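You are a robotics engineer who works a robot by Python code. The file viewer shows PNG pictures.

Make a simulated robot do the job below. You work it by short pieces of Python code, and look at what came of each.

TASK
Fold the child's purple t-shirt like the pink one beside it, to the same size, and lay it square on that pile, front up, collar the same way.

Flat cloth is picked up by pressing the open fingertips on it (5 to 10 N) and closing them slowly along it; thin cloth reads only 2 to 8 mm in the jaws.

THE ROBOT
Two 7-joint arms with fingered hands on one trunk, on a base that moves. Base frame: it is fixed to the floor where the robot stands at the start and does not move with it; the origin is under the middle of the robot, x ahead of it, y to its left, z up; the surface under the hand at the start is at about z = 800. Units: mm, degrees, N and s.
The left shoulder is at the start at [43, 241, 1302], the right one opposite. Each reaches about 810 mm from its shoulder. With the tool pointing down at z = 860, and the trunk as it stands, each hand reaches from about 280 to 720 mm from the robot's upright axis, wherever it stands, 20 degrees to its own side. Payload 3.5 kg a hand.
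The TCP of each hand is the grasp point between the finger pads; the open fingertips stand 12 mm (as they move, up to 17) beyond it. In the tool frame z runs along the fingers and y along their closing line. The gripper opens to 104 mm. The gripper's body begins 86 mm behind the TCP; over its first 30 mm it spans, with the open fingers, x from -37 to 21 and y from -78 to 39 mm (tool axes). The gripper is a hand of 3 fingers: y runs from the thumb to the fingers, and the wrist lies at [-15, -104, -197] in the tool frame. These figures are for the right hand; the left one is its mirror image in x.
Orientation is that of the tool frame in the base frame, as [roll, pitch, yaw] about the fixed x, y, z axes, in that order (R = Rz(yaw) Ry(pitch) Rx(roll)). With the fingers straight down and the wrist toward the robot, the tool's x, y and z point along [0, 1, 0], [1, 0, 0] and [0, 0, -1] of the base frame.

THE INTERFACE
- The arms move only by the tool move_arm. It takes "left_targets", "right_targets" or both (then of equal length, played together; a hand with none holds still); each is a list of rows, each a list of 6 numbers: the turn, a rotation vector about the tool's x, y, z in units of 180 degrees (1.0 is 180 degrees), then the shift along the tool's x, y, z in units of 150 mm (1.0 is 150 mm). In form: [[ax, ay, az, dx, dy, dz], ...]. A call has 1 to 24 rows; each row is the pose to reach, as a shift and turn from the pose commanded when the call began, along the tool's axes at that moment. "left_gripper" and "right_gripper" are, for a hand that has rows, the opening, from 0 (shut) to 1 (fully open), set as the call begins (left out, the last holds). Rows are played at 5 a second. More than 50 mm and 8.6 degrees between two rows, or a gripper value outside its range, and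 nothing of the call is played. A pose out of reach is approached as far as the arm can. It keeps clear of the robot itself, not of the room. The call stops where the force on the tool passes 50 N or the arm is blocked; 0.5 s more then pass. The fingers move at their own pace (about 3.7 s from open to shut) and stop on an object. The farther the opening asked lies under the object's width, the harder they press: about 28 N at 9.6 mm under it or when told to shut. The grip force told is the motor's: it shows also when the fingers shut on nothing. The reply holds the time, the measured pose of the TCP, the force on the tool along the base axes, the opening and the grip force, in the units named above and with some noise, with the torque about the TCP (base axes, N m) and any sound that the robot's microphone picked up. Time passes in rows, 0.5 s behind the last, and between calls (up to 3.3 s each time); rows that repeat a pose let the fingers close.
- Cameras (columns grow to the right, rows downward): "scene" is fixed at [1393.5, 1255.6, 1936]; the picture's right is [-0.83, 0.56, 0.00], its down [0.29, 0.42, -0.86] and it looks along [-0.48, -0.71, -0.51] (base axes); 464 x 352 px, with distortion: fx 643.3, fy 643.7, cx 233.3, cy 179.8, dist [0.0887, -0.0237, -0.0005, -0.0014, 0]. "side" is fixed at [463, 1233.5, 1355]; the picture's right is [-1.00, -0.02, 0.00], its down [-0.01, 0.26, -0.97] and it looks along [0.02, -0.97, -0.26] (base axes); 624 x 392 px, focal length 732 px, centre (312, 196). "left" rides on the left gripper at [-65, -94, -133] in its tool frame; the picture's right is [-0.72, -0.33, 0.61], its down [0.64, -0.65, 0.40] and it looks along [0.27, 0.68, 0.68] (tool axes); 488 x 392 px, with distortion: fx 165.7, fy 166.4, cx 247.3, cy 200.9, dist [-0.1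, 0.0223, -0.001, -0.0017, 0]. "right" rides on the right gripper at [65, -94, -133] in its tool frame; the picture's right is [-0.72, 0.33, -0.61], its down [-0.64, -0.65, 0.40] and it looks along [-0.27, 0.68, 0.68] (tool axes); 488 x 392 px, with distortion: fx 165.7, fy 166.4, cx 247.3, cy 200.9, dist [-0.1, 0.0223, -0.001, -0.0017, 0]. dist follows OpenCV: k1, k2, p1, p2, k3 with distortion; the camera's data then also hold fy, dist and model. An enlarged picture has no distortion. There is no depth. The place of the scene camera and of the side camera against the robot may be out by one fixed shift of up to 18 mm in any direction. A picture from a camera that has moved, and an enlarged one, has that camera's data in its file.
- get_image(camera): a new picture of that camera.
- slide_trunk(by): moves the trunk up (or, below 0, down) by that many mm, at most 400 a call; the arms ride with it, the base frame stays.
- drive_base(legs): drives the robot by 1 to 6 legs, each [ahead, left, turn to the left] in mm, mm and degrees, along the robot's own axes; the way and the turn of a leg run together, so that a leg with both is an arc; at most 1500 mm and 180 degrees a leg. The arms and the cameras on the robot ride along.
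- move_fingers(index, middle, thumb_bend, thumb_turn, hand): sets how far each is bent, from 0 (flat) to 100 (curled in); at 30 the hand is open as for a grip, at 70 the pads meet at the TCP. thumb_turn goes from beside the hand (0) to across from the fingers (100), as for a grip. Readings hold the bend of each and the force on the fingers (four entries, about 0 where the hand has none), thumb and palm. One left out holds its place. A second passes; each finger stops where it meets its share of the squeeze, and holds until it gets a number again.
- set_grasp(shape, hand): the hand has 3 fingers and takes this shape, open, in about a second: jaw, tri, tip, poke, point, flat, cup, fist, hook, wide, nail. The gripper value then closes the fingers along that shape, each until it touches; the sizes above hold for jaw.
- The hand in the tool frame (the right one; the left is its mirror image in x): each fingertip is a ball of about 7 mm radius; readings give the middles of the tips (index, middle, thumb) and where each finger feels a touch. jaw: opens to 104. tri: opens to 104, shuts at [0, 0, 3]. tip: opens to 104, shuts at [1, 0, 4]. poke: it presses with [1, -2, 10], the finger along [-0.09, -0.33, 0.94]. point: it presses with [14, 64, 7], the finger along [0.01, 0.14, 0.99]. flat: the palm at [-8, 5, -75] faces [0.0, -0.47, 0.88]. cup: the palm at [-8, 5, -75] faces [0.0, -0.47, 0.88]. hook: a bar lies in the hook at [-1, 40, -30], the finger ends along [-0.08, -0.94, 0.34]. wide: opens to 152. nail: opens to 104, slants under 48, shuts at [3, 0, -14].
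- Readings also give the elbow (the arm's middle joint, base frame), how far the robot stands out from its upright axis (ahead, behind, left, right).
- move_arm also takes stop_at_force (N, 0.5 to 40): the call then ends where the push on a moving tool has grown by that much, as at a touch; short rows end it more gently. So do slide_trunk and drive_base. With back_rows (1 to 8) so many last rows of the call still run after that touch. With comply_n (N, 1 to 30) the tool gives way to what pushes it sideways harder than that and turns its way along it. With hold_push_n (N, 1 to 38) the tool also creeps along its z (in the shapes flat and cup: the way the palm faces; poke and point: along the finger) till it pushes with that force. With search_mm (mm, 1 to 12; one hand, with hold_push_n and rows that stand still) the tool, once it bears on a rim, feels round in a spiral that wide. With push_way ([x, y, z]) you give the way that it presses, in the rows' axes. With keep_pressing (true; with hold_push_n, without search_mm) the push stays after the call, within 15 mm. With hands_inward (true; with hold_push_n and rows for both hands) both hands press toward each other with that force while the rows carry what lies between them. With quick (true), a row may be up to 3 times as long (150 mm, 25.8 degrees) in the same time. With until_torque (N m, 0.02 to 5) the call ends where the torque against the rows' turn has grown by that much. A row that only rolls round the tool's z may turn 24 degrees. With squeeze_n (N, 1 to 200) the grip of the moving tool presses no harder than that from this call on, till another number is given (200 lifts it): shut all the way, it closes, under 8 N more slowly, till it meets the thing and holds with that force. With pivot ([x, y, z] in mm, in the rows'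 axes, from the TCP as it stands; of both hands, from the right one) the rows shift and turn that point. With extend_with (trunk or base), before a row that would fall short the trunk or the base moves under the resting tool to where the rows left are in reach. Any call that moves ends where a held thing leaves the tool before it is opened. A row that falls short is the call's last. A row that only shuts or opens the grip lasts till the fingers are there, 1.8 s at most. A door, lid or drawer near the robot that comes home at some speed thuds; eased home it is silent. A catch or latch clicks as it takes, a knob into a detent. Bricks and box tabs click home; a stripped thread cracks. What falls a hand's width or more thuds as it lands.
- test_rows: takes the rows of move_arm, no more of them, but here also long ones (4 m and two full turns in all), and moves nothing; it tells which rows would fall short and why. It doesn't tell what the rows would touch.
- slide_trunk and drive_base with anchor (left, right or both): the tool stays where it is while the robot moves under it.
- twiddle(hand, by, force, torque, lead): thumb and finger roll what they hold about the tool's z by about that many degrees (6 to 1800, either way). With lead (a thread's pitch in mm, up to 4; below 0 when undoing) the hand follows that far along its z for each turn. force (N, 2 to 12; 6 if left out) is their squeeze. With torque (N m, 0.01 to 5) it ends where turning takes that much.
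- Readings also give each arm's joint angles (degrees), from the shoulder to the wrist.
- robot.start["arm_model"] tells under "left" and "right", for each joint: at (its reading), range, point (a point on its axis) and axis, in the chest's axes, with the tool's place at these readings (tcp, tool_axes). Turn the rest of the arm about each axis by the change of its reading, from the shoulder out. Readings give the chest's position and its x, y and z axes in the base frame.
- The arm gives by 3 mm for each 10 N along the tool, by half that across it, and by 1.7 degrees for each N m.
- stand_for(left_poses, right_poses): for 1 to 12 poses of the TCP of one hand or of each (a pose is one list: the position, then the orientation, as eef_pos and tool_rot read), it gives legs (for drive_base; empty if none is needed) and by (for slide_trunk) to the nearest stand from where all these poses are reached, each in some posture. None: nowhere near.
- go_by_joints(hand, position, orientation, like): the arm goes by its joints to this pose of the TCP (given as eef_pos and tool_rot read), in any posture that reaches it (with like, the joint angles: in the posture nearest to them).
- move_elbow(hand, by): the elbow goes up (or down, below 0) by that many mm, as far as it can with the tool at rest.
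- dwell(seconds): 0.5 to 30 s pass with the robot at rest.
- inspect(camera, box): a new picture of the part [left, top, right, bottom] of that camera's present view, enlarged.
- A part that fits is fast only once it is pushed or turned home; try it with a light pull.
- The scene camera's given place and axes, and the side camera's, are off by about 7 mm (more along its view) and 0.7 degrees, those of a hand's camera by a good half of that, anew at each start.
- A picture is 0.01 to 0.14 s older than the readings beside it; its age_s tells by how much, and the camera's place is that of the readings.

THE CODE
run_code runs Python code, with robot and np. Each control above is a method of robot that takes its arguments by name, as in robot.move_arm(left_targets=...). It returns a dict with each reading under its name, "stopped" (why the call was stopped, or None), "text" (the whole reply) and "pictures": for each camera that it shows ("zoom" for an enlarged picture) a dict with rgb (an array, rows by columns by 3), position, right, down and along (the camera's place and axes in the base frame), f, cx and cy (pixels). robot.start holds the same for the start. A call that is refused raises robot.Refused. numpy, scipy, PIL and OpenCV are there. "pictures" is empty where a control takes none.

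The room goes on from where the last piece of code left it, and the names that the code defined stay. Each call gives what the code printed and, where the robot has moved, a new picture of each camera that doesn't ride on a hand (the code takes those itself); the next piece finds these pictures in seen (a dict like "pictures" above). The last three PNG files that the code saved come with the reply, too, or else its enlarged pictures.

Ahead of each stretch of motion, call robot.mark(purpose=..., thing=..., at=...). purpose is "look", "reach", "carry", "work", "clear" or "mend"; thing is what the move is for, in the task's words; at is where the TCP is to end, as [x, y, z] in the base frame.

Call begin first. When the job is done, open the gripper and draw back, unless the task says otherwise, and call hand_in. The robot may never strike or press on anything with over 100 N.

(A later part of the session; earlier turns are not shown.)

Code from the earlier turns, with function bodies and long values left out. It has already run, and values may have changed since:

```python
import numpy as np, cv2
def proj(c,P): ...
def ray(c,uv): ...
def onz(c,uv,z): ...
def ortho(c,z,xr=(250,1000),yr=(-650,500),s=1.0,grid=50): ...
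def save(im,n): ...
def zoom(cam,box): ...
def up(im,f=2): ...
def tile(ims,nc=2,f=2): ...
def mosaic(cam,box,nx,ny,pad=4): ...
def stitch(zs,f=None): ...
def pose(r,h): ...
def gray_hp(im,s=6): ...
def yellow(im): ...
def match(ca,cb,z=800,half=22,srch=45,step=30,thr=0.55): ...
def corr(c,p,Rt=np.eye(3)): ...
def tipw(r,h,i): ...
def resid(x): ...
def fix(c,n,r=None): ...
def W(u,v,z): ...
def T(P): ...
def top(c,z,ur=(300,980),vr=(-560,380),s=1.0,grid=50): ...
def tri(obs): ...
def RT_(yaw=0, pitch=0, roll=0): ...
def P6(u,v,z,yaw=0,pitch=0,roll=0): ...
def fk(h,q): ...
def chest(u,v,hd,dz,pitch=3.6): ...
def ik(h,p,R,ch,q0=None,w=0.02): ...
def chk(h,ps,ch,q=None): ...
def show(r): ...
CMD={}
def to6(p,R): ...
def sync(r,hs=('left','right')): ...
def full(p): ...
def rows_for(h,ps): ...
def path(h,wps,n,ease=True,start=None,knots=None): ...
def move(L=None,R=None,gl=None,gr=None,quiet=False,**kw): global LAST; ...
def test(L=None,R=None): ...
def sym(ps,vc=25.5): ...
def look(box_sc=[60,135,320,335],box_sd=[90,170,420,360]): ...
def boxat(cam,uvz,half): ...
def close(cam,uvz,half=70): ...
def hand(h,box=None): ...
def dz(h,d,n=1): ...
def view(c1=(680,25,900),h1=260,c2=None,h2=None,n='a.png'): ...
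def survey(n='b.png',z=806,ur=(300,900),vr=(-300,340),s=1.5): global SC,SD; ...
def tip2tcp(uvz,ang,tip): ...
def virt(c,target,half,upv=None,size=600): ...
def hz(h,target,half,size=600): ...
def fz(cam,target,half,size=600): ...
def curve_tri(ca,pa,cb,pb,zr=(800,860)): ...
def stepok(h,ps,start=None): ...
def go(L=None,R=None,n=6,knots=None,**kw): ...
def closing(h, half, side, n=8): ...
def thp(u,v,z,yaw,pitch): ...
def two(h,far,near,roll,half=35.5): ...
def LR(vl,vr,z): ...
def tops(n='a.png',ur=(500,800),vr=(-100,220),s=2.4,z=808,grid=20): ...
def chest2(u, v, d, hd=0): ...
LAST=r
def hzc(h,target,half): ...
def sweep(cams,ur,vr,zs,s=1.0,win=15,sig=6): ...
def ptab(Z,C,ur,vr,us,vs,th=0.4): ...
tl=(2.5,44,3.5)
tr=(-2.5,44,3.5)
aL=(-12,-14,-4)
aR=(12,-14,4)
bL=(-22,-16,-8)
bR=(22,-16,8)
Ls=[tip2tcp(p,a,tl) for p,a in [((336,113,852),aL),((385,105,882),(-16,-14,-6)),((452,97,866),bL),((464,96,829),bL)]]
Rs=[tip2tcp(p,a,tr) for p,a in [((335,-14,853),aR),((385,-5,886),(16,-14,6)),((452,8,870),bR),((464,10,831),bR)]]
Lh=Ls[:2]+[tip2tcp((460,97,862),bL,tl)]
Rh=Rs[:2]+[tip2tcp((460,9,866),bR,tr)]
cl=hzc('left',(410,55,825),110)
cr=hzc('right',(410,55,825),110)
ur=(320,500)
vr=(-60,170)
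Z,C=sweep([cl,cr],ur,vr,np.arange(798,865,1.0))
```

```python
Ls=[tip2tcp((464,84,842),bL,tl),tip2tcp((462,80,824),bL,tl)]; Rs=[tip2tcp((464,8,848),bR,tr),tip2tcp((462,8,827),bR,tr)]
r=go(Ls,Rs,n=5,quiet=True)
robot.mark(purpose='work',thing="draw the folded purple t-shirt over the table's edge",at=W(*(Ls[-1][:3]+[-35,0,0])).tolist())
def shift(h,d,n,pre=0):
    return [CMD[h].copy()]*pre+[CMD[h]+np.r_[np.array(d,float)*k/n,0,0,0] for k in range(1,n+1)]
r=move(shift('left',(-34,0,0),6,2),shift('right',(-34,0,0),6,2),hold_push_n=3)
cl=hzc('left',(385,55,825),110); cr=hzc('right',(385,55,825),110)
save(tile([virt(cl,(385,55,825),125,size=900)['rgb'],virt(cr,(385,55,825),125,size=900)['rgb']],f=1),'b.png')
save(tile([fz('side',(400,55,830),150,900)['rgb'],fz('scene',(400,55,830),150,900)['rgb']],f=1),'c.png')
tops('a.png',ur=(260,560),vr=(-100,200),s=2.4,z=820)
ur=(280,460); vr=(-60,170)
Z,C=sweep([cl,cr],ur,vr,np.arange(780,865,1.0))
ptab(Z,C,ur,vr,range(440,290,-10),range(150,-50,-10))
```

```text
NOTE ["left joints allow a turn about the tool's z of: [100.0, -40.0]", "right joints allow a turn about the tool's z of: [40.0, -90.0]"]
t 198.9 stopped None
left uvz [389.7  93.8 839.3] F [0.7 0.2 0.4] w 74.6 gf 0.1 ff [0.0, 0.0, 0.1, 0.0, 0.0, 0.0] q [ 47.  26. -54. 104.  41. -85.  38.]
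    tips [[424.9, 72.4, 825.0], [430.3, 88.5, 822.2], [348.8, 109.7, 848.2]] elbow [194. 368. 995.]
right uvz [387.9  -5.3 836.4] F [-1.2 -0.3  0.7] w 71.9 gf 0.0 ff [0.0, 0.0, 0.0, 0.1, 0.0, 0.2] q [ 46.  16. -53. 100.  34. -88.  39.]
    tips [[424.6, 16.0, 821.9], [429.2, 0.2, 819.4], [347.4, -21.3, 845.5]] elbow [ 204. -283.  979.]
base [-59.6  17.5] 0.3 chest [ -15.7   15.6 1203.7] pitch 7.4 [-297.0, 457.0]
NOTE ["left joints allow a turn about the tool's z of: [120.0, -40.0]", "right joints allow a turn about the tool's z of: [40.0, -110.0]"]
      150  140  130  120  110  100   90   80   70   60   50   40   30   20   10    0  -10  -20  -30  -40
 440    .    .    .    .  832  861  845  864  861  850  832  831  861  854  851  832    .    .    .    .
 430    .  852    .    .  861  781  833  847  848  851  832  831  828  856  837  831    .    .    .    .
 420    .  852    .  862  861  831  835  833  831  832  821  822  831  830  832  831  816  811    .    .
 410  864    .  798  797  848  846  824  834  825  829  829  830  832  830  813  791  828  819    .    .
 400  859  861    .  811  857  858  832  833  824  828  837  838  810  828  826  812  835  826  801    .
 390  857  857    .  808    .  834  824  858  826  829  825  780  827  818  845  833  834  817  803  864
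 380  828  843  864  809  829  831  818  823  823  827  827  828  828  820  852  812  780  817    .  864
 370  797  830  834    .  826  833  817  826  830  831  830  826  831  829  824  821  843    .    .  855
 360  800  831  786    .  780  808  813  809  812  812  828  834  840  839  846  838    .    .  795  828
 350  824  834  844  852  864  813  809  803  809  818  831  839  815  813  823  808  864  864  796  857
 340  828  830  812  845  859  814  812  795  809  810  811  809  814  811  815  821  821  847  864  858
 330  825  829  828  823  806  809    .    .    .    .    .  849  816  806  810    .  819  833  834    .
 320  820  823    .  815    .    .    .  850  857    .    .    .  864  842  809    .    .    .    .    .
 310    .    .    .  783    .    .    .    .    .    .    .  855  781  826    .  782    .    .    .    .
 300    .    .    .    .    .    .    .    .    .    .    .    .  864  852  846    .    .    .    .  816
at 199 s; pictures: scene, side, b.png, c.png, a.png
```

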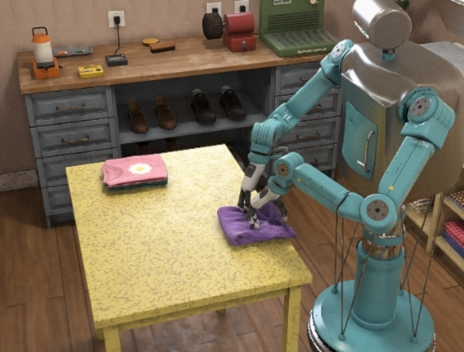

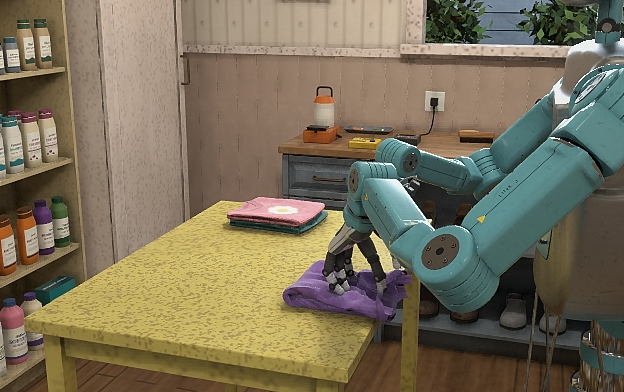

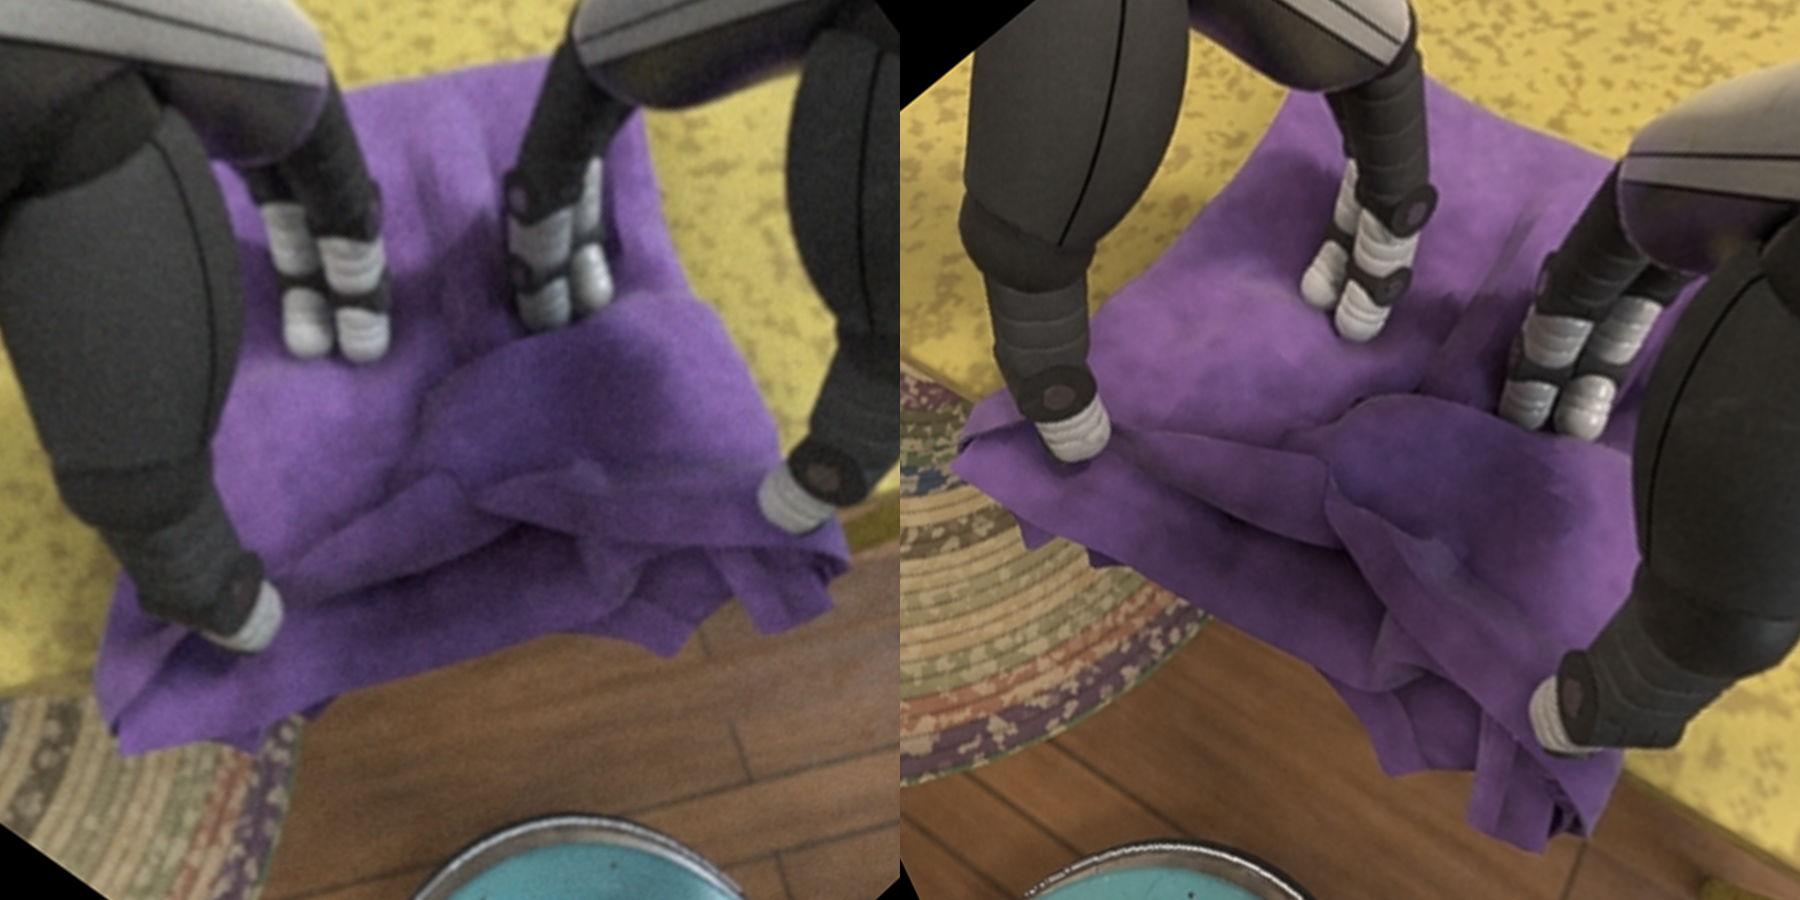

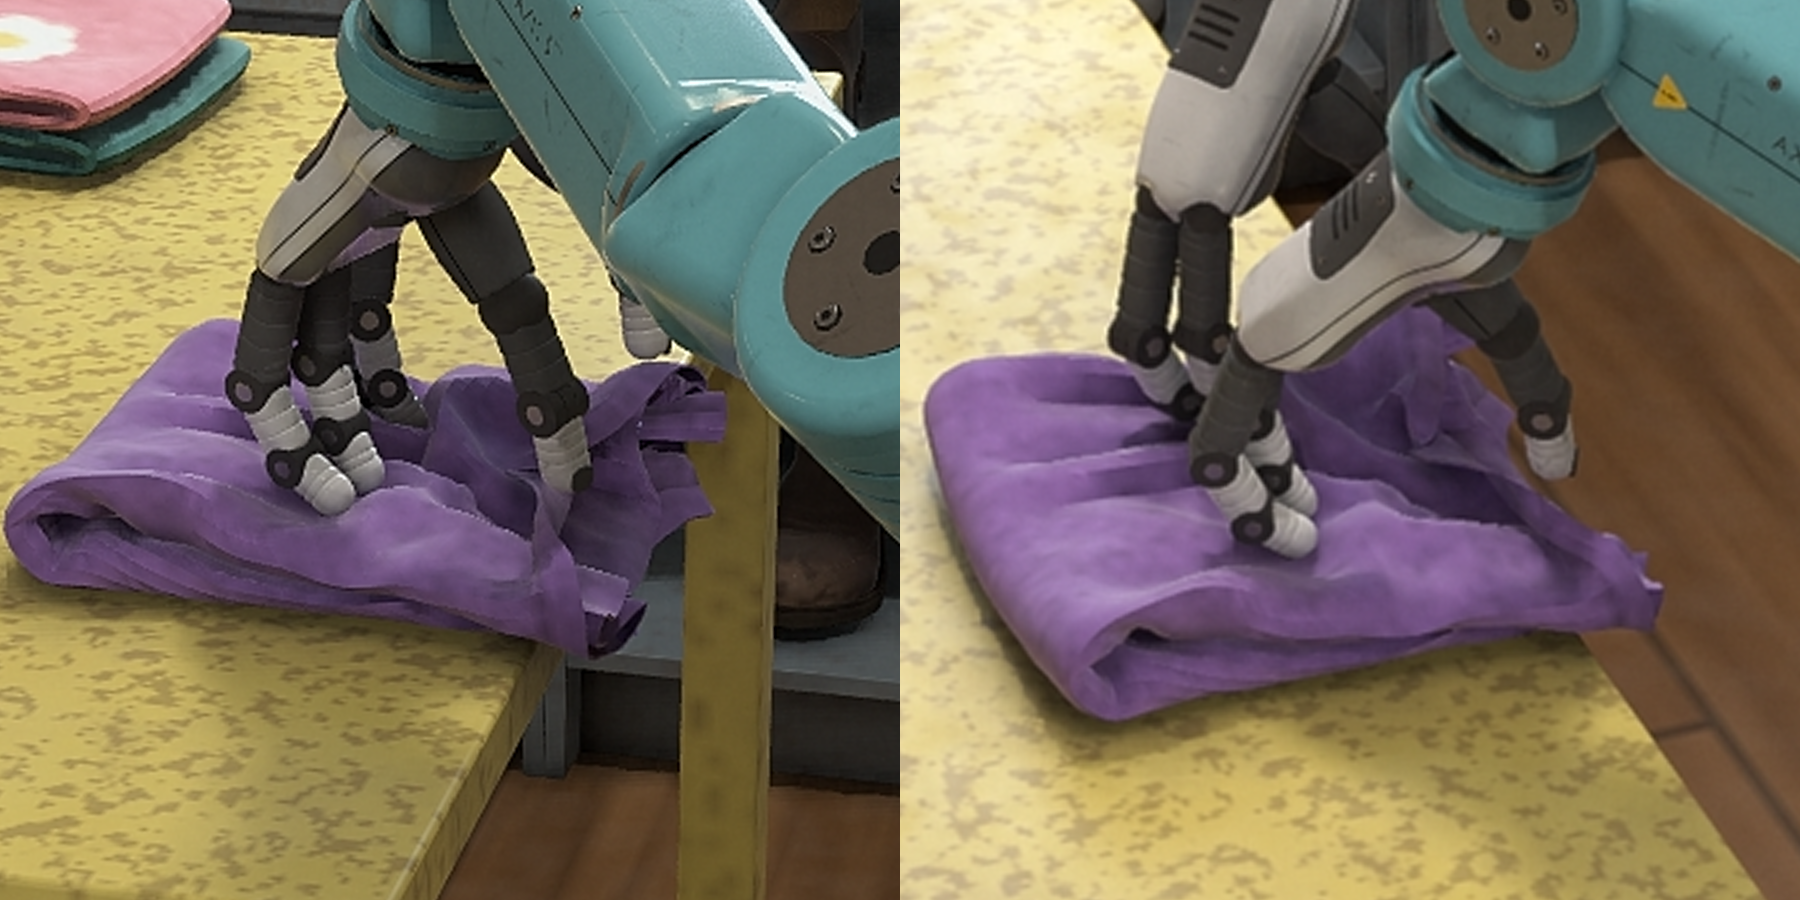

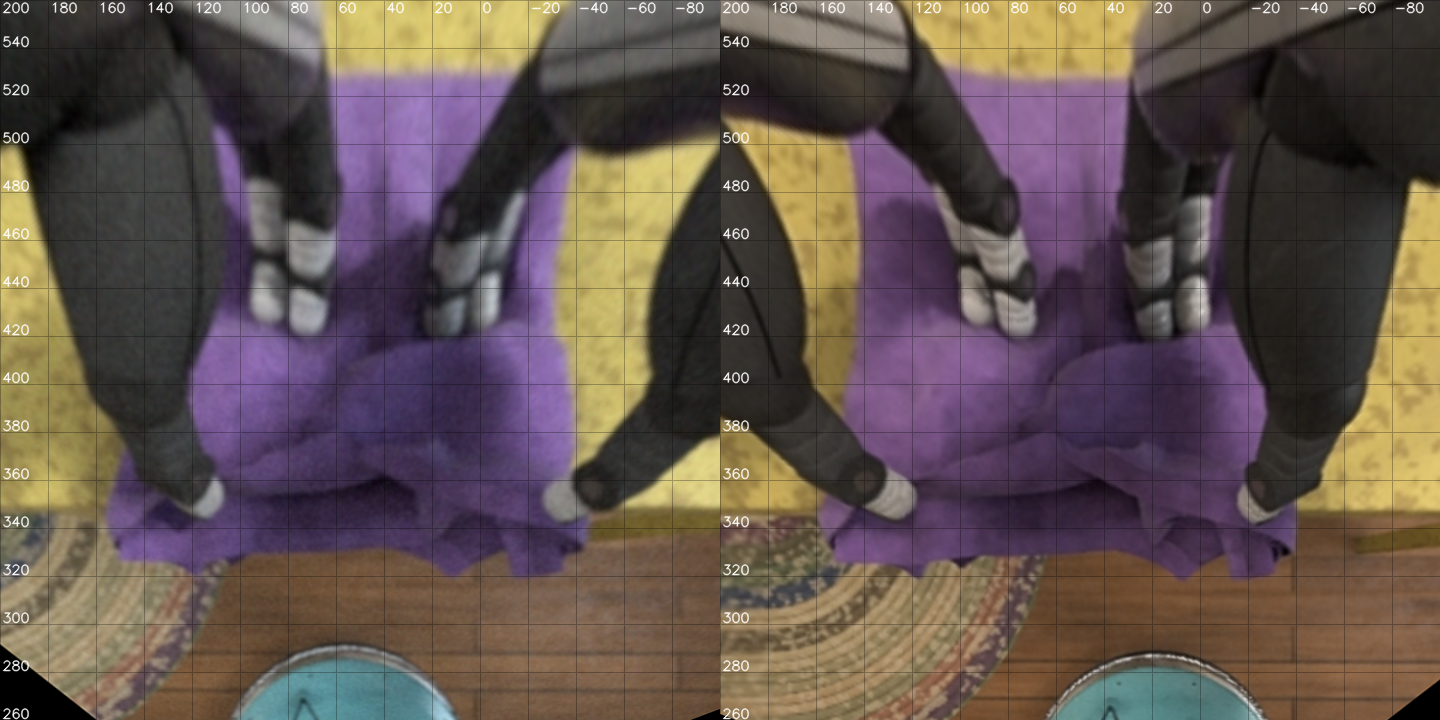

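```python
r=move(dz('left',-3,4),dz('right',-1,4),hold_push_n=6)
```

```text
t 200.6 stopped None
left uvz [388.4  93.3 832.7] F [2.2 0.6 4.3] w 74.8 gf 0.0 ff [0.0, 0.0, 0.1, 0.1, 0.1, 0.1] q [ 46.  26. -54. 104.  40. -84.  38.]
    tips [[423.8, 71.8, 818.6], [430.0, 86.9, 815.7], [347.4, 109.1, 841.3]] elbow [191. 368. 993.]
right uvz [386.4  -5.  831.6] F [0.2 0.1 5.3] w 72.2 gf 0.1 ff [0.0, 0.1, 0.0, 0.1, 0.0, 0.0] q [ 45.  16. -53. 100.  33. -87.  39.]
    tips [[423.3, 16.4, 817.5], [427.9, 0.7, 815.4], [345.9, -21.0, 840.2]] elbow [ 201. -285.  977.]
base [-59.6  17.5] 0.3 chest [ -16.    15.6 1203.8] pitch 7.4 [-297.0, 457.0]
NOTE ["left joints allow a turn about the tool's z of: [120.0, -40.0]", "right joints allow a turn about the tool's z of: [40.0, -110.0]"]
at 201 s; pictures: scene, side
```

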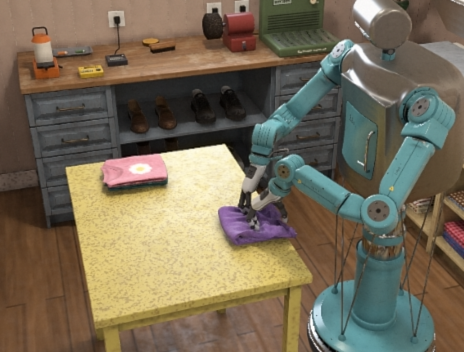

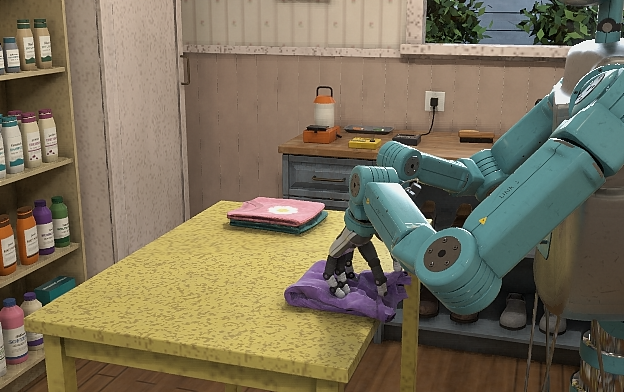

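```python
r=move(shift('left',(-20,0,0),4),shift('right',(-20,0,0),4),hold_push_n=5)
cl=hzc('left',(370,55,820),110); cr=hzc('right',(370,55,820),110)
save(tile([virt(cl,(370,55,820),125,size=900)['rgb'],virt(cr,(370,55,820),125,size=900)['rgb']],f=1),'b.png')
save(tile([fz('side',(400,55,820),150,900)['rgb'],fz('scene',(400,55,820),150,900)['rgb']],f=1),'c.png')
tops('a.png',ur=(260,560),vr=(-100,200),s=2.4,z=815)
```

```text
t 203.0 stopped None
left uvz [368.3  93.6 832.9] F [0.1 0.3 2.1] w 73.3 gf 0.1 ff [0.0, 0.1, 0.1, 0.1, 0.0, 0.1] q [ 44.  27. -54. 109.  39. -85.  40.]
    tips [[403.6, 72.1, 818.8], [409.0, 88.7, 816.8], [328.8, 109.2, 841.0]] elbow [182. 374. 988.]
right uvz [367.4  -5.1 832.4] F [ 0.2 -0.6  4.4] w 72.2 gf 0.0 ff [0.1, 0.0, 0.0, 0.0, 0.0, 0.0] q [ 43.  17. -54. 105.  32. -89.  42.]
    tips [[402.8, 15.4, 818.4], [409.7, 0.4, 815.4], [326.9, -21.1, 841.1]] elbow [ 192. -289.  971.]
base [-59.6  17.5] 0.3 chest [ -15.8   15.7 1203.7] pitch 7.4 [-297.0, 457.0]
NOTE ["left joints allow a turn about the tool's z of: [140.0, -40.0]", "right joints allow a turn about the tool's z of: [40.0, -130.0]"]
at 203 s; pictures: scene, side, b.png, c.png, a.png
```

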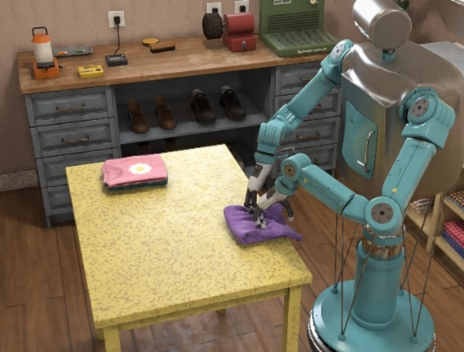

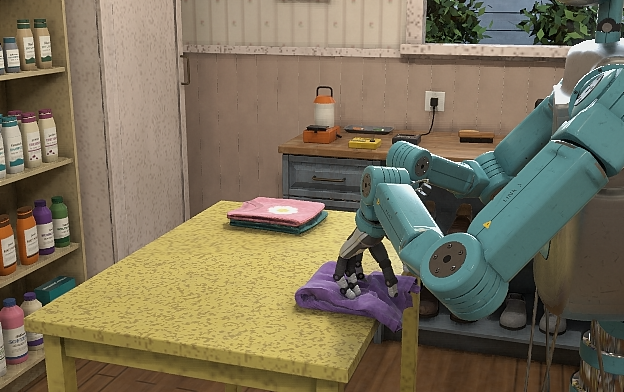

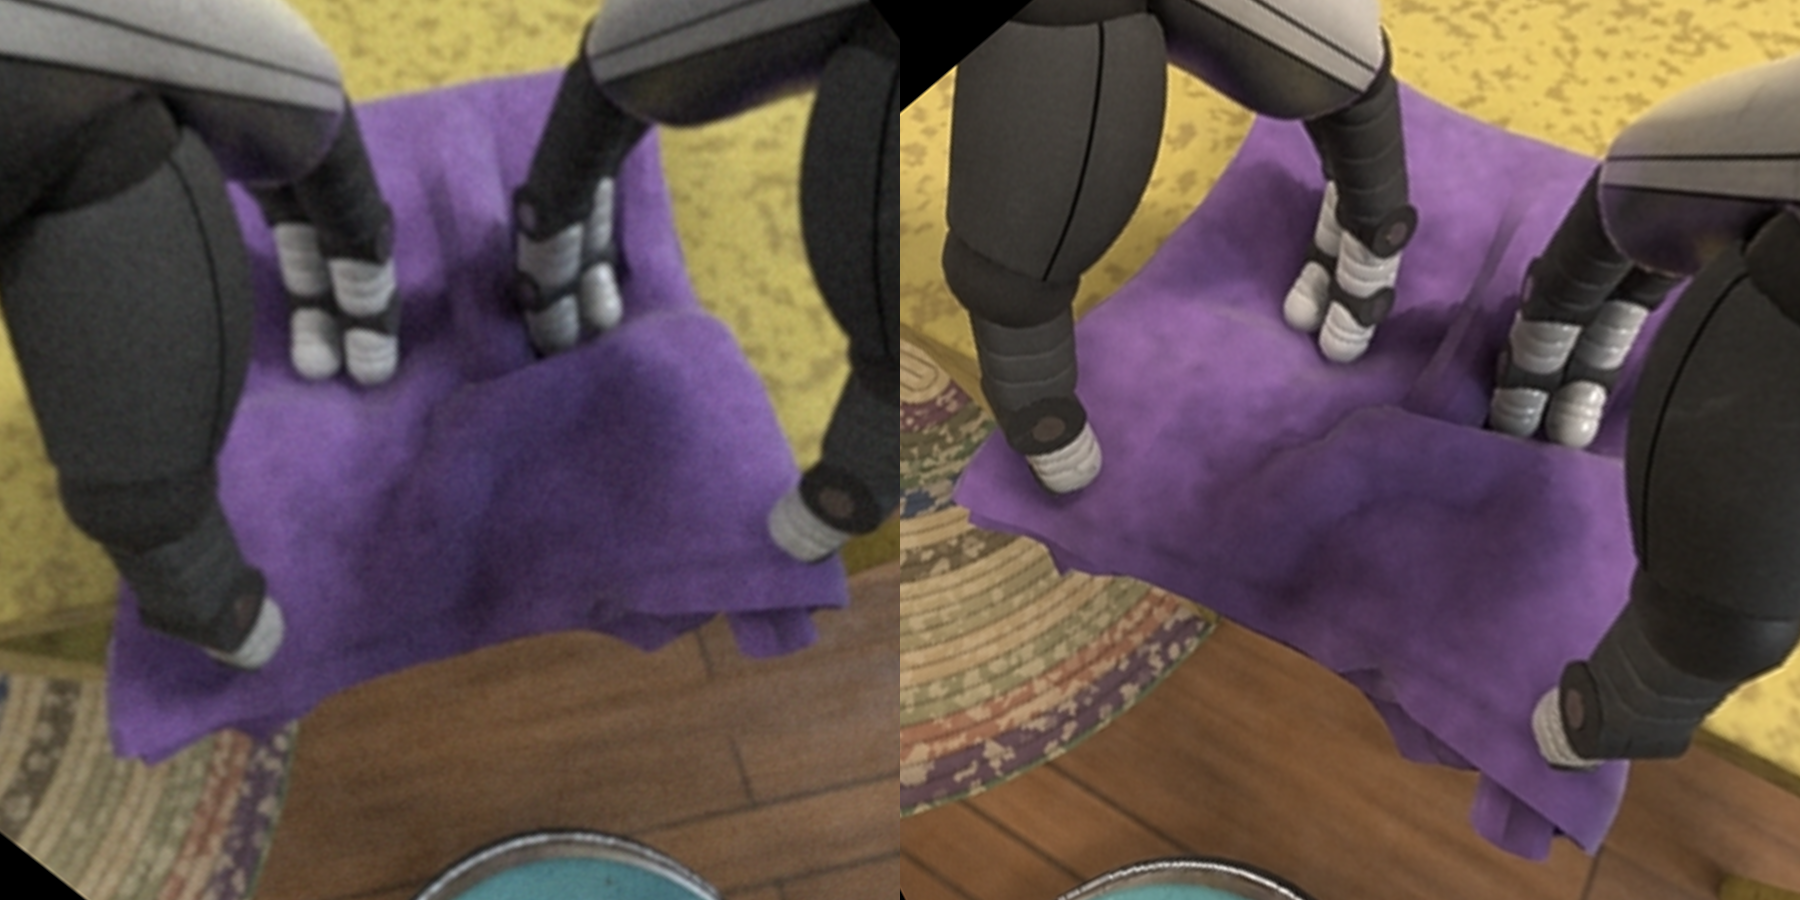

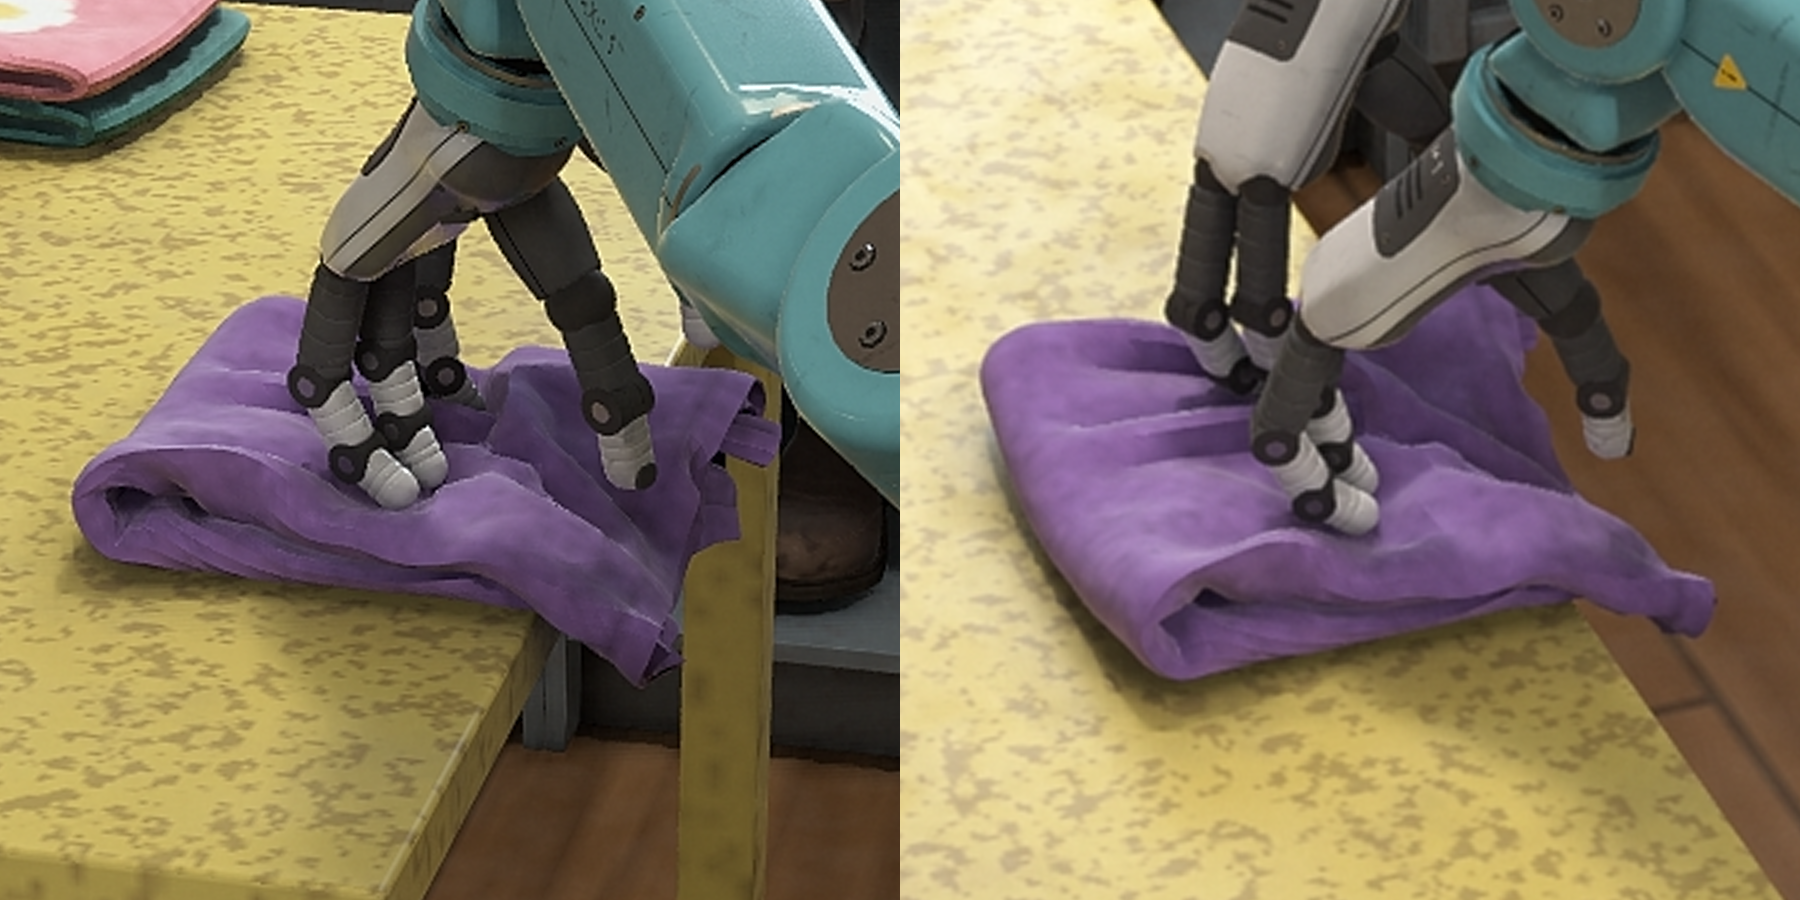

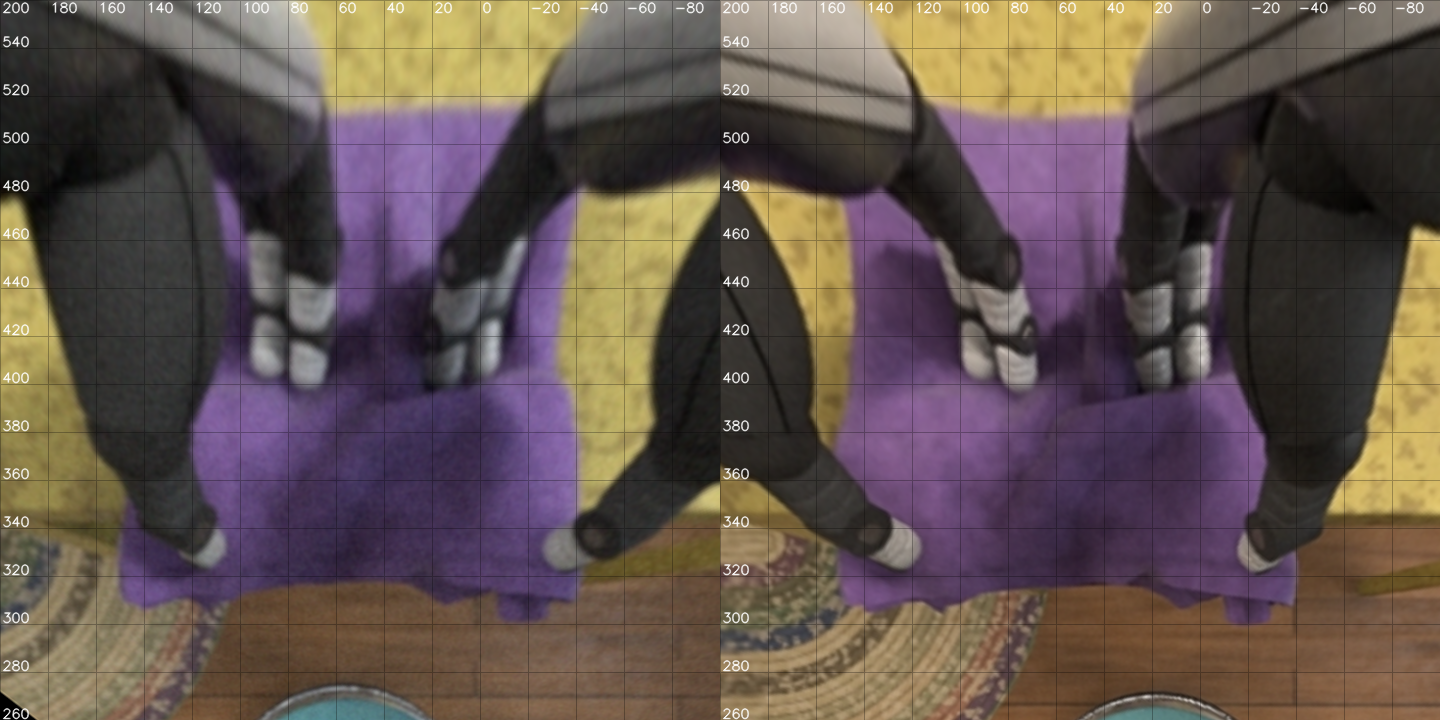

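```python
def chk2(ps,vc,ch,qs):
    out=[]
    for h,pp,q in (('left',ps,qs[0]),('right',sym(ps,vc),qs[1])):
        for p in pp:
            q,e,pts=ik(h,W(*p[:3]),RT_(*p[3:]),ch,q); print(h[0],np.round(p).astype(int).tolist(),'err %.0f'%e,q.round().astype(int).tolist(),'el',pts[3].round(),'wr',pts[5].round())
        out.append(q)
    return out
qs=[np.array(LAST['left_joint angles']),np.array(LAST['right_joint angles'])]
ch=chest2(-60,17,-100)
qs=chk2([(335,105,868,-14,12,-12),(292,116,845,-6,40,-16),(268,130,803,0,65,-18),(338,121,803,0,65,-18),(365,121,870,0,55,-18),(420,121,960,0,42,-18),(470,121,1060,0,35,-18)],54,ch,qs)
for ub,vb,d in[(135,-330,-100),(135,-330,-60),(150,-310,-100)]:
    print(ub,vb,d)
    chk2([(620,-286,1060,0,35,-18),(640,-286,1020,0,32,-18),(720,-286,950,0,15,-18),(795,-286,860,0,-10,-18),(795,-286,860,0,-20,-18),(850,-286,865,0,5,-18)],-353,chest2(ub,vb,d),qs)
```

```text
l [335, 105, 868, -14, 12, -12] err 0 [20, 39, -49, 136, 7, -69, 55] el [ 81. 432. 964.] wr [ 211.  193. 1032.]
l [292, 116, 845, -6, 40, -16] err 0 [0, 46, -60, 129, -65, -49, 99] el [ -9. 457. 973.] wr [101. 205. 920.]
l [268, 130, 803, 0, 65, -18] err 0 [4, 39, -76, 99, -110, -73, 135] el [  1. 426. 949.] wr [ 58. 205. 786.]
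l [338, 121, 803, 0, 65, -18] err 0 [12, 35, -73, 94, -105, -66, 137] el [ 35. 410. 941.] wr [128. 196. 786.]
l [365, 121, 870, 0, 55, -18] err 0 [16, 43, -70, 118, -78, -57, 115] el [ 53. 445. 967.] wr [155. 196. 889.]
l [420, 121, 960, 0, 42, -18] err 0 [38, 47, -68, 134, -30, -63, 91] el [ 130.  461. 1013.] wr [ 220.  196. 1026.]
l [470, 121, 1060, 0, 35, -18] err 0 [60, 45, -60, 133, 7, -71, 79] el [ 199.  452. 1070.] wr [ 280.  196. 1150.]
r [335, 3, 868, 14, 12, 12] err 0 [25, 25, -57, 130, -2, -77, 55] el [ 109. -327.  935.] wr [ 211.  -85. 1032.]
r [292, -8, 845, 6, 40, 16] err 0 [11, 34, -74, 124, -62, -59, 92] el [  31. -368.  935.] wr [101. -97. 920.]
r [268, -22, 803, 0, 65, 18] err 0 [13, 28, -89, 94, -102, -79, 125] el [  37. -340.  923.] wr [ 58. -97. 786.]
r [338, -13, 803, 0, 65, 18] err 0 [20, 25, -85, 89, -97, -72, 128] el [  72. -326.  923.] wr [128. -88. 786.]
r [365, -13, 870, 0, 55, 18] err 0 [25, 31, -81, 113, -74, -66, 108] el [  95. -356.  943.] wr [155. -88. 889.]
r [420, -13, 960, 0, 42, 18] err 0 [42, 32, -74, 128, -32, -72, 87] el [ 169. -360.  984.] wr [ 220.  -88. 1026.]
r [470, -13, 1060, 0, 35, 18] err 0 [60, 28, -62, 128, 0, -81, 76] el [ 236. -343. 1042.] wr [ 280.  -88. 1150.]
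135 -330 -100
l [620, -286, 1060, 0, 35, -18] err 0 [60, 32, -65, 138, -2, -87, 79] el [ 422.   49. 1046.] wr [ 430. -211. 1150.]
l [640, -286, 1020, 0, 32, -18] err 0 [57, 33, -67, 131, -2, -80, 81] el [ 413.   53. 1037.] wr [ 455. -211. 1120.]
l [720, -286, 950, 0, 15, -18] err 0 [61, 28, -63, 104, 19, -67, 73] el [ 435.   27. 1046.] wr [ 572. -211. 1100.]
l [795, -286, 860, 0, -10, -18] err 0 [69, 6, -55, 47, 46, -60, 40] el [ 476.  -82. 1071.] wr [ 724. -211. 1058.]
l [795, -286, 860, 0, -20, -18] err 2 [80, -8, -48, 12, 54, -59, 22] el [ 490. -152. 1131.] wr [ 756. -210. 1068.]
l [850, -286, 865, 0, 5, -18] err 0 [68, 2, -51, 39, 37, -43, 36] el [ 475. -100. 1070.] wr [ 730. -211. 1038.]
r [620, -420, 1060, 0, 35, 18] err 0 [55, 42, -59, 142, 2, -81, 78] el [ 390. -754. 1049.] wr [ 430. -495. 1150.]
r [640, -420, 1020, 0, 32, 18] err 0 [52, 42, -60, 135, 1, -74, 79] el [ 382. -754. 1040.] wr [ 455. -495. 1120.]
r [720, -420, 950, 0, 15, 18] err 0 [58, 35, -59, 107, 23, -64, 69] el [ 415. -721. 1047.] wr [ 572. -495. 1100.]
r [795, -420, 860, 0, -10, 18] err 0 [67, 12, -53, 52, 49, -61, 37] el [ 470. -612. 1066.] wr [ 724. -495. 1058.]
r [795, -420, 860, 0, -20, 18] err 0 [76, 2, -50, 26, 55, -64, 24] el [ 490. -559. 1107.] wr [ 759. -495. 1068.]
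r [850, -420, 865, 0, 5, 18] err 0 [67, 9, -51, 45, 41, -44, 33] el [ 470. -596. 1062.] wr [ 730. -495. 1038.]
135 -330 -60
l [620, -286, 1060, 0, 35, -18] err 0 [53, 34, -68, 133, -8, -80, 81] el [ 395.   55. 1070.] wr [ 430. -211. 1150.]
l [640, -286, 1020, 0, 32, -18] err 0 [52, 34, -69, 126, -8, -73, 83] el [ 388.   55. 1063.] wr [ 455. -211. 1120.]
l [720, -286, 950, 0, 15, -18] err 0 [58, 27, -66, 98, 16, -60, 74] el [ 419.   23. 1077.] wr [ 572. -211. 1100.]
l [795, -286, 860, 0, -10, -18] err 0 [68, -1, -51, 29, 47, -51, 30] el [ 466. -120. 1117.] wr [ 724. -211. 1058.]
l [795, -286, 860, 0, -20, -18] err 16 [74, -8, -48, 11, 52, -52, 22] el [ 473. -151. 1151.] wr [ 734. -208. 1068.]
l [850, -286, 865, 0, 5, -18] err 5 [71, -8, -50, 11, 47, -28, 20] el [ 468. -152. 1135.] wr [ 723. -210. 1038.]
r [620, -420, 1060, 0, 35, 18] err 0 [50, 43, -63, 137, -5, -74, 81] el [ 364. -758. 1078.] wr [ 430. -495. 1150.]
r [640, -420, 1020, 0, 32, 18] err 0 [48, 42, -64, 130, -5, -67, 82] el [ 361. -754. 1071.] wr [ 455. -495. 1120.]
r [720, -420, 950, 0, 15, 18] err 0 [56, 34, -64, 101, 20, -57, 72] el [ 402. -717. 1082.] wr [ 572. -495. 1100.]
r [795, -420, 860, 0, -10, 18] err 0 [66, 6, -53, 37, 50, -53, 29] el [ 462. -582. 1107.] wr [ 724. -495. 1058.]
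r [795, -420, 860, 0, -20, 18] err 11 [75, -3, -48, 11, 56, -54, 16] el [ 478. -532. 1151.] wr [ 742. -496. 1068.]
r [850, -420, 865, 0, 5, 18] err 0 [69, 0, -50, 20, 50, -32, 17] el [ 468. -549. 1121.] wr [ 730. -495. 1038.]
150 -310 -100
l [620, -286, 1060, 0, 35, -18] err 0 [60, 27, -68, 138, -4, -92, 79] el [ 446.   46. 1039.] wr [ 430. -211. 1150.]
l [640, -286, 1020, 0, 32, -18] err 0 [57, 29, -69, 132, -5, -85, 81] el [ 435.   54. 1030.] wr [ 455. -211. 1120.]
l [720, -286, 950, 0, 15, -18] err 0 [60, 25, -64, 106, 17, -70, 74] el [ 451.   34. 1039.] wr [ 572. -211. 1100.]
l [795, -286, 860, 0, -10, -18] err 0 [67, 6, -56, 53, 43, -62, 45] el [ 486.  -63. 1063.] wr [ 724. -211. 1058.]
l [795, -286, 860, 0, -20, -18] err 0 [75, -4, -51, 29, 51, -65, 33] el [ 500. -110. 1102.] wr [ 759. -211. 1068.]
l [850, -286, 865, 0, 5, -18] err 0 [67, 3, -54, 46, 33, -46, 43] el [ 485.  -77. 1060.] wr [ 730. -211. 1038.]
r [620, -420, 1060, 0, 35, 18] err 9 [59, 49, -63, 144, 5, -78, 83] el [ 396. -761. 1077.] wr [ 440. -495. 1151.]
r [640, -420, 1020, 0, 32, 18] err 0 [56, 49, -65, 139, 1, -73, 84] el [ 387. -761. 1065.] wr [ 455. -495. 1120.]
r [720, -420, 950, 0, 15, 18] err 0 [62, 41, -65, 112, 24, -62, 74] el [ 422. -729. 1067.] wr [ 572. -495. 1100.]
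r [795, -420, 860, 0, -10, 18] err 0 [67, 19, -60, 61, 53, -60, 41] el [ 477. -628. 1067.] wr [ 724. -495. 1058.]
r [795, -420, 860, 0, -20, 18] err 0 [73, 12, -57, 43, 61, -67, 32] el [ 496. -588. 1090.] wr [ 759. -495. 1068.]
r [850, -420, 865, 0, 5, 18] err 0 [66, 17, -57, 55, 43, -45, 39] el [ 477. -613. 1059.] wr [ 730. -495. 1038.]
at 203 s; pictures: none, as the robot has not moved
```

```python
Lw=[(367,96,860,-20,-11,-9),(335,105,870,-14,12,-12),(292,116,847,-6,40,-16),(266,122,802,0,64,-18)]
Rw=[(366,-6,860,20,-11,9),(335,-8,870,14,12,12),(292,-11,849,6,40,16),(266,-14,808,0,64,18)]
test(path('left',Lw,16),path('right',Rw,16))
```

```text
every row is in reach
left fingertips at the last pose, as now bent (base frame): [[307.0, 29.0, 840.0], [316.0, 43.0, 837.0], [273.0, 45.0, 761.0]]
right fingertips at the last pose, as now bent (base frame): [[272.0, -88.0, 845.0], [272.0, -105.0, 844.0], [233.0, -83.0, 767.0]]
at 203 s; pictures: scene, side
```

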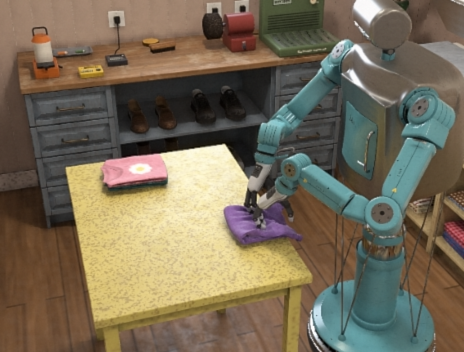

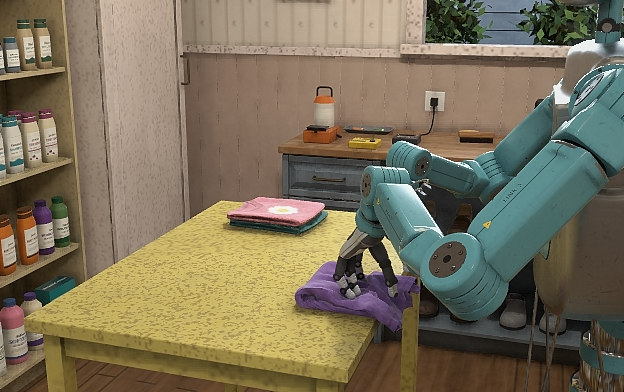

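```python
Lw[0]=(371,96,861,-20,-11,-9); Rw[0]=(370,-6,862,20,-11,9)
robot.mark(purpose='reach',thing="shoulders and hem of the folded purple t-shirt",at=W(338,121,803).tolist())
r=go(Lw,Rw,n=15)
cl=hzc('left',(330,55,805),110); cr=hzc('right',(330,55,805),110)
save(tile([virt(cl,(330,55,805),125,size=900)['rgb'],virt(cr,(330,55,805),125,size=900)['rgb']],f=1),'a.png')
save(tile([fz('side',(390,55,810),160,900)['rgb'],fz('scene',(390,55,810),160,900)['rgb']],f=1),'c.png')
survey('b.png',z=815,ur=(260,600),vr=(-120,220),s=2.4)
```

```text
t 206.6 stopped None
left uvz [265.4 121.8 801.9] F [-1.9  0.9  1.5] w 74.6 gf 0.0 ff [0.0, 0.1, 0.1, 0.1, 0.0, 0.0] q [ -12.   32.  -52.   99. -126.  -57.  142.]
    tips [[285.7, 114.9, 840.0], [290.8, 131.6, 838.6], [249.7, 120.8, 761.6]] elbow [-73. 394. 941.]
right uvz [264.6 -14.  808.4] F [-2.3 -0.4  0. ] w 72.2 gf 0.0 ff [0.1, 0.1, 0.0, 0.1, 0.0, 0.0] q [  -1.   25.  -69.   97. -114.  -64.  127.]
    tips [[285.1, -7.8, 846.0], [290.1, -23.5, 844.4], [247.6, -13.3, 767.3]] elbow [ -25. -330.  918.]
base [-59.6  17.5] 0.3 chest [ -15.5   15.5 1203. ] pitch 7.5 [-297.0, 457.0]
NOTE ["left joints allow a turn about the tool's z of: [160.0, -80.0]", "right joints allow a turn about the tool's z of: [40.0, -80.0]"]
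at 207 s; pictures: scene, side, a.png, c.png, b.png
```

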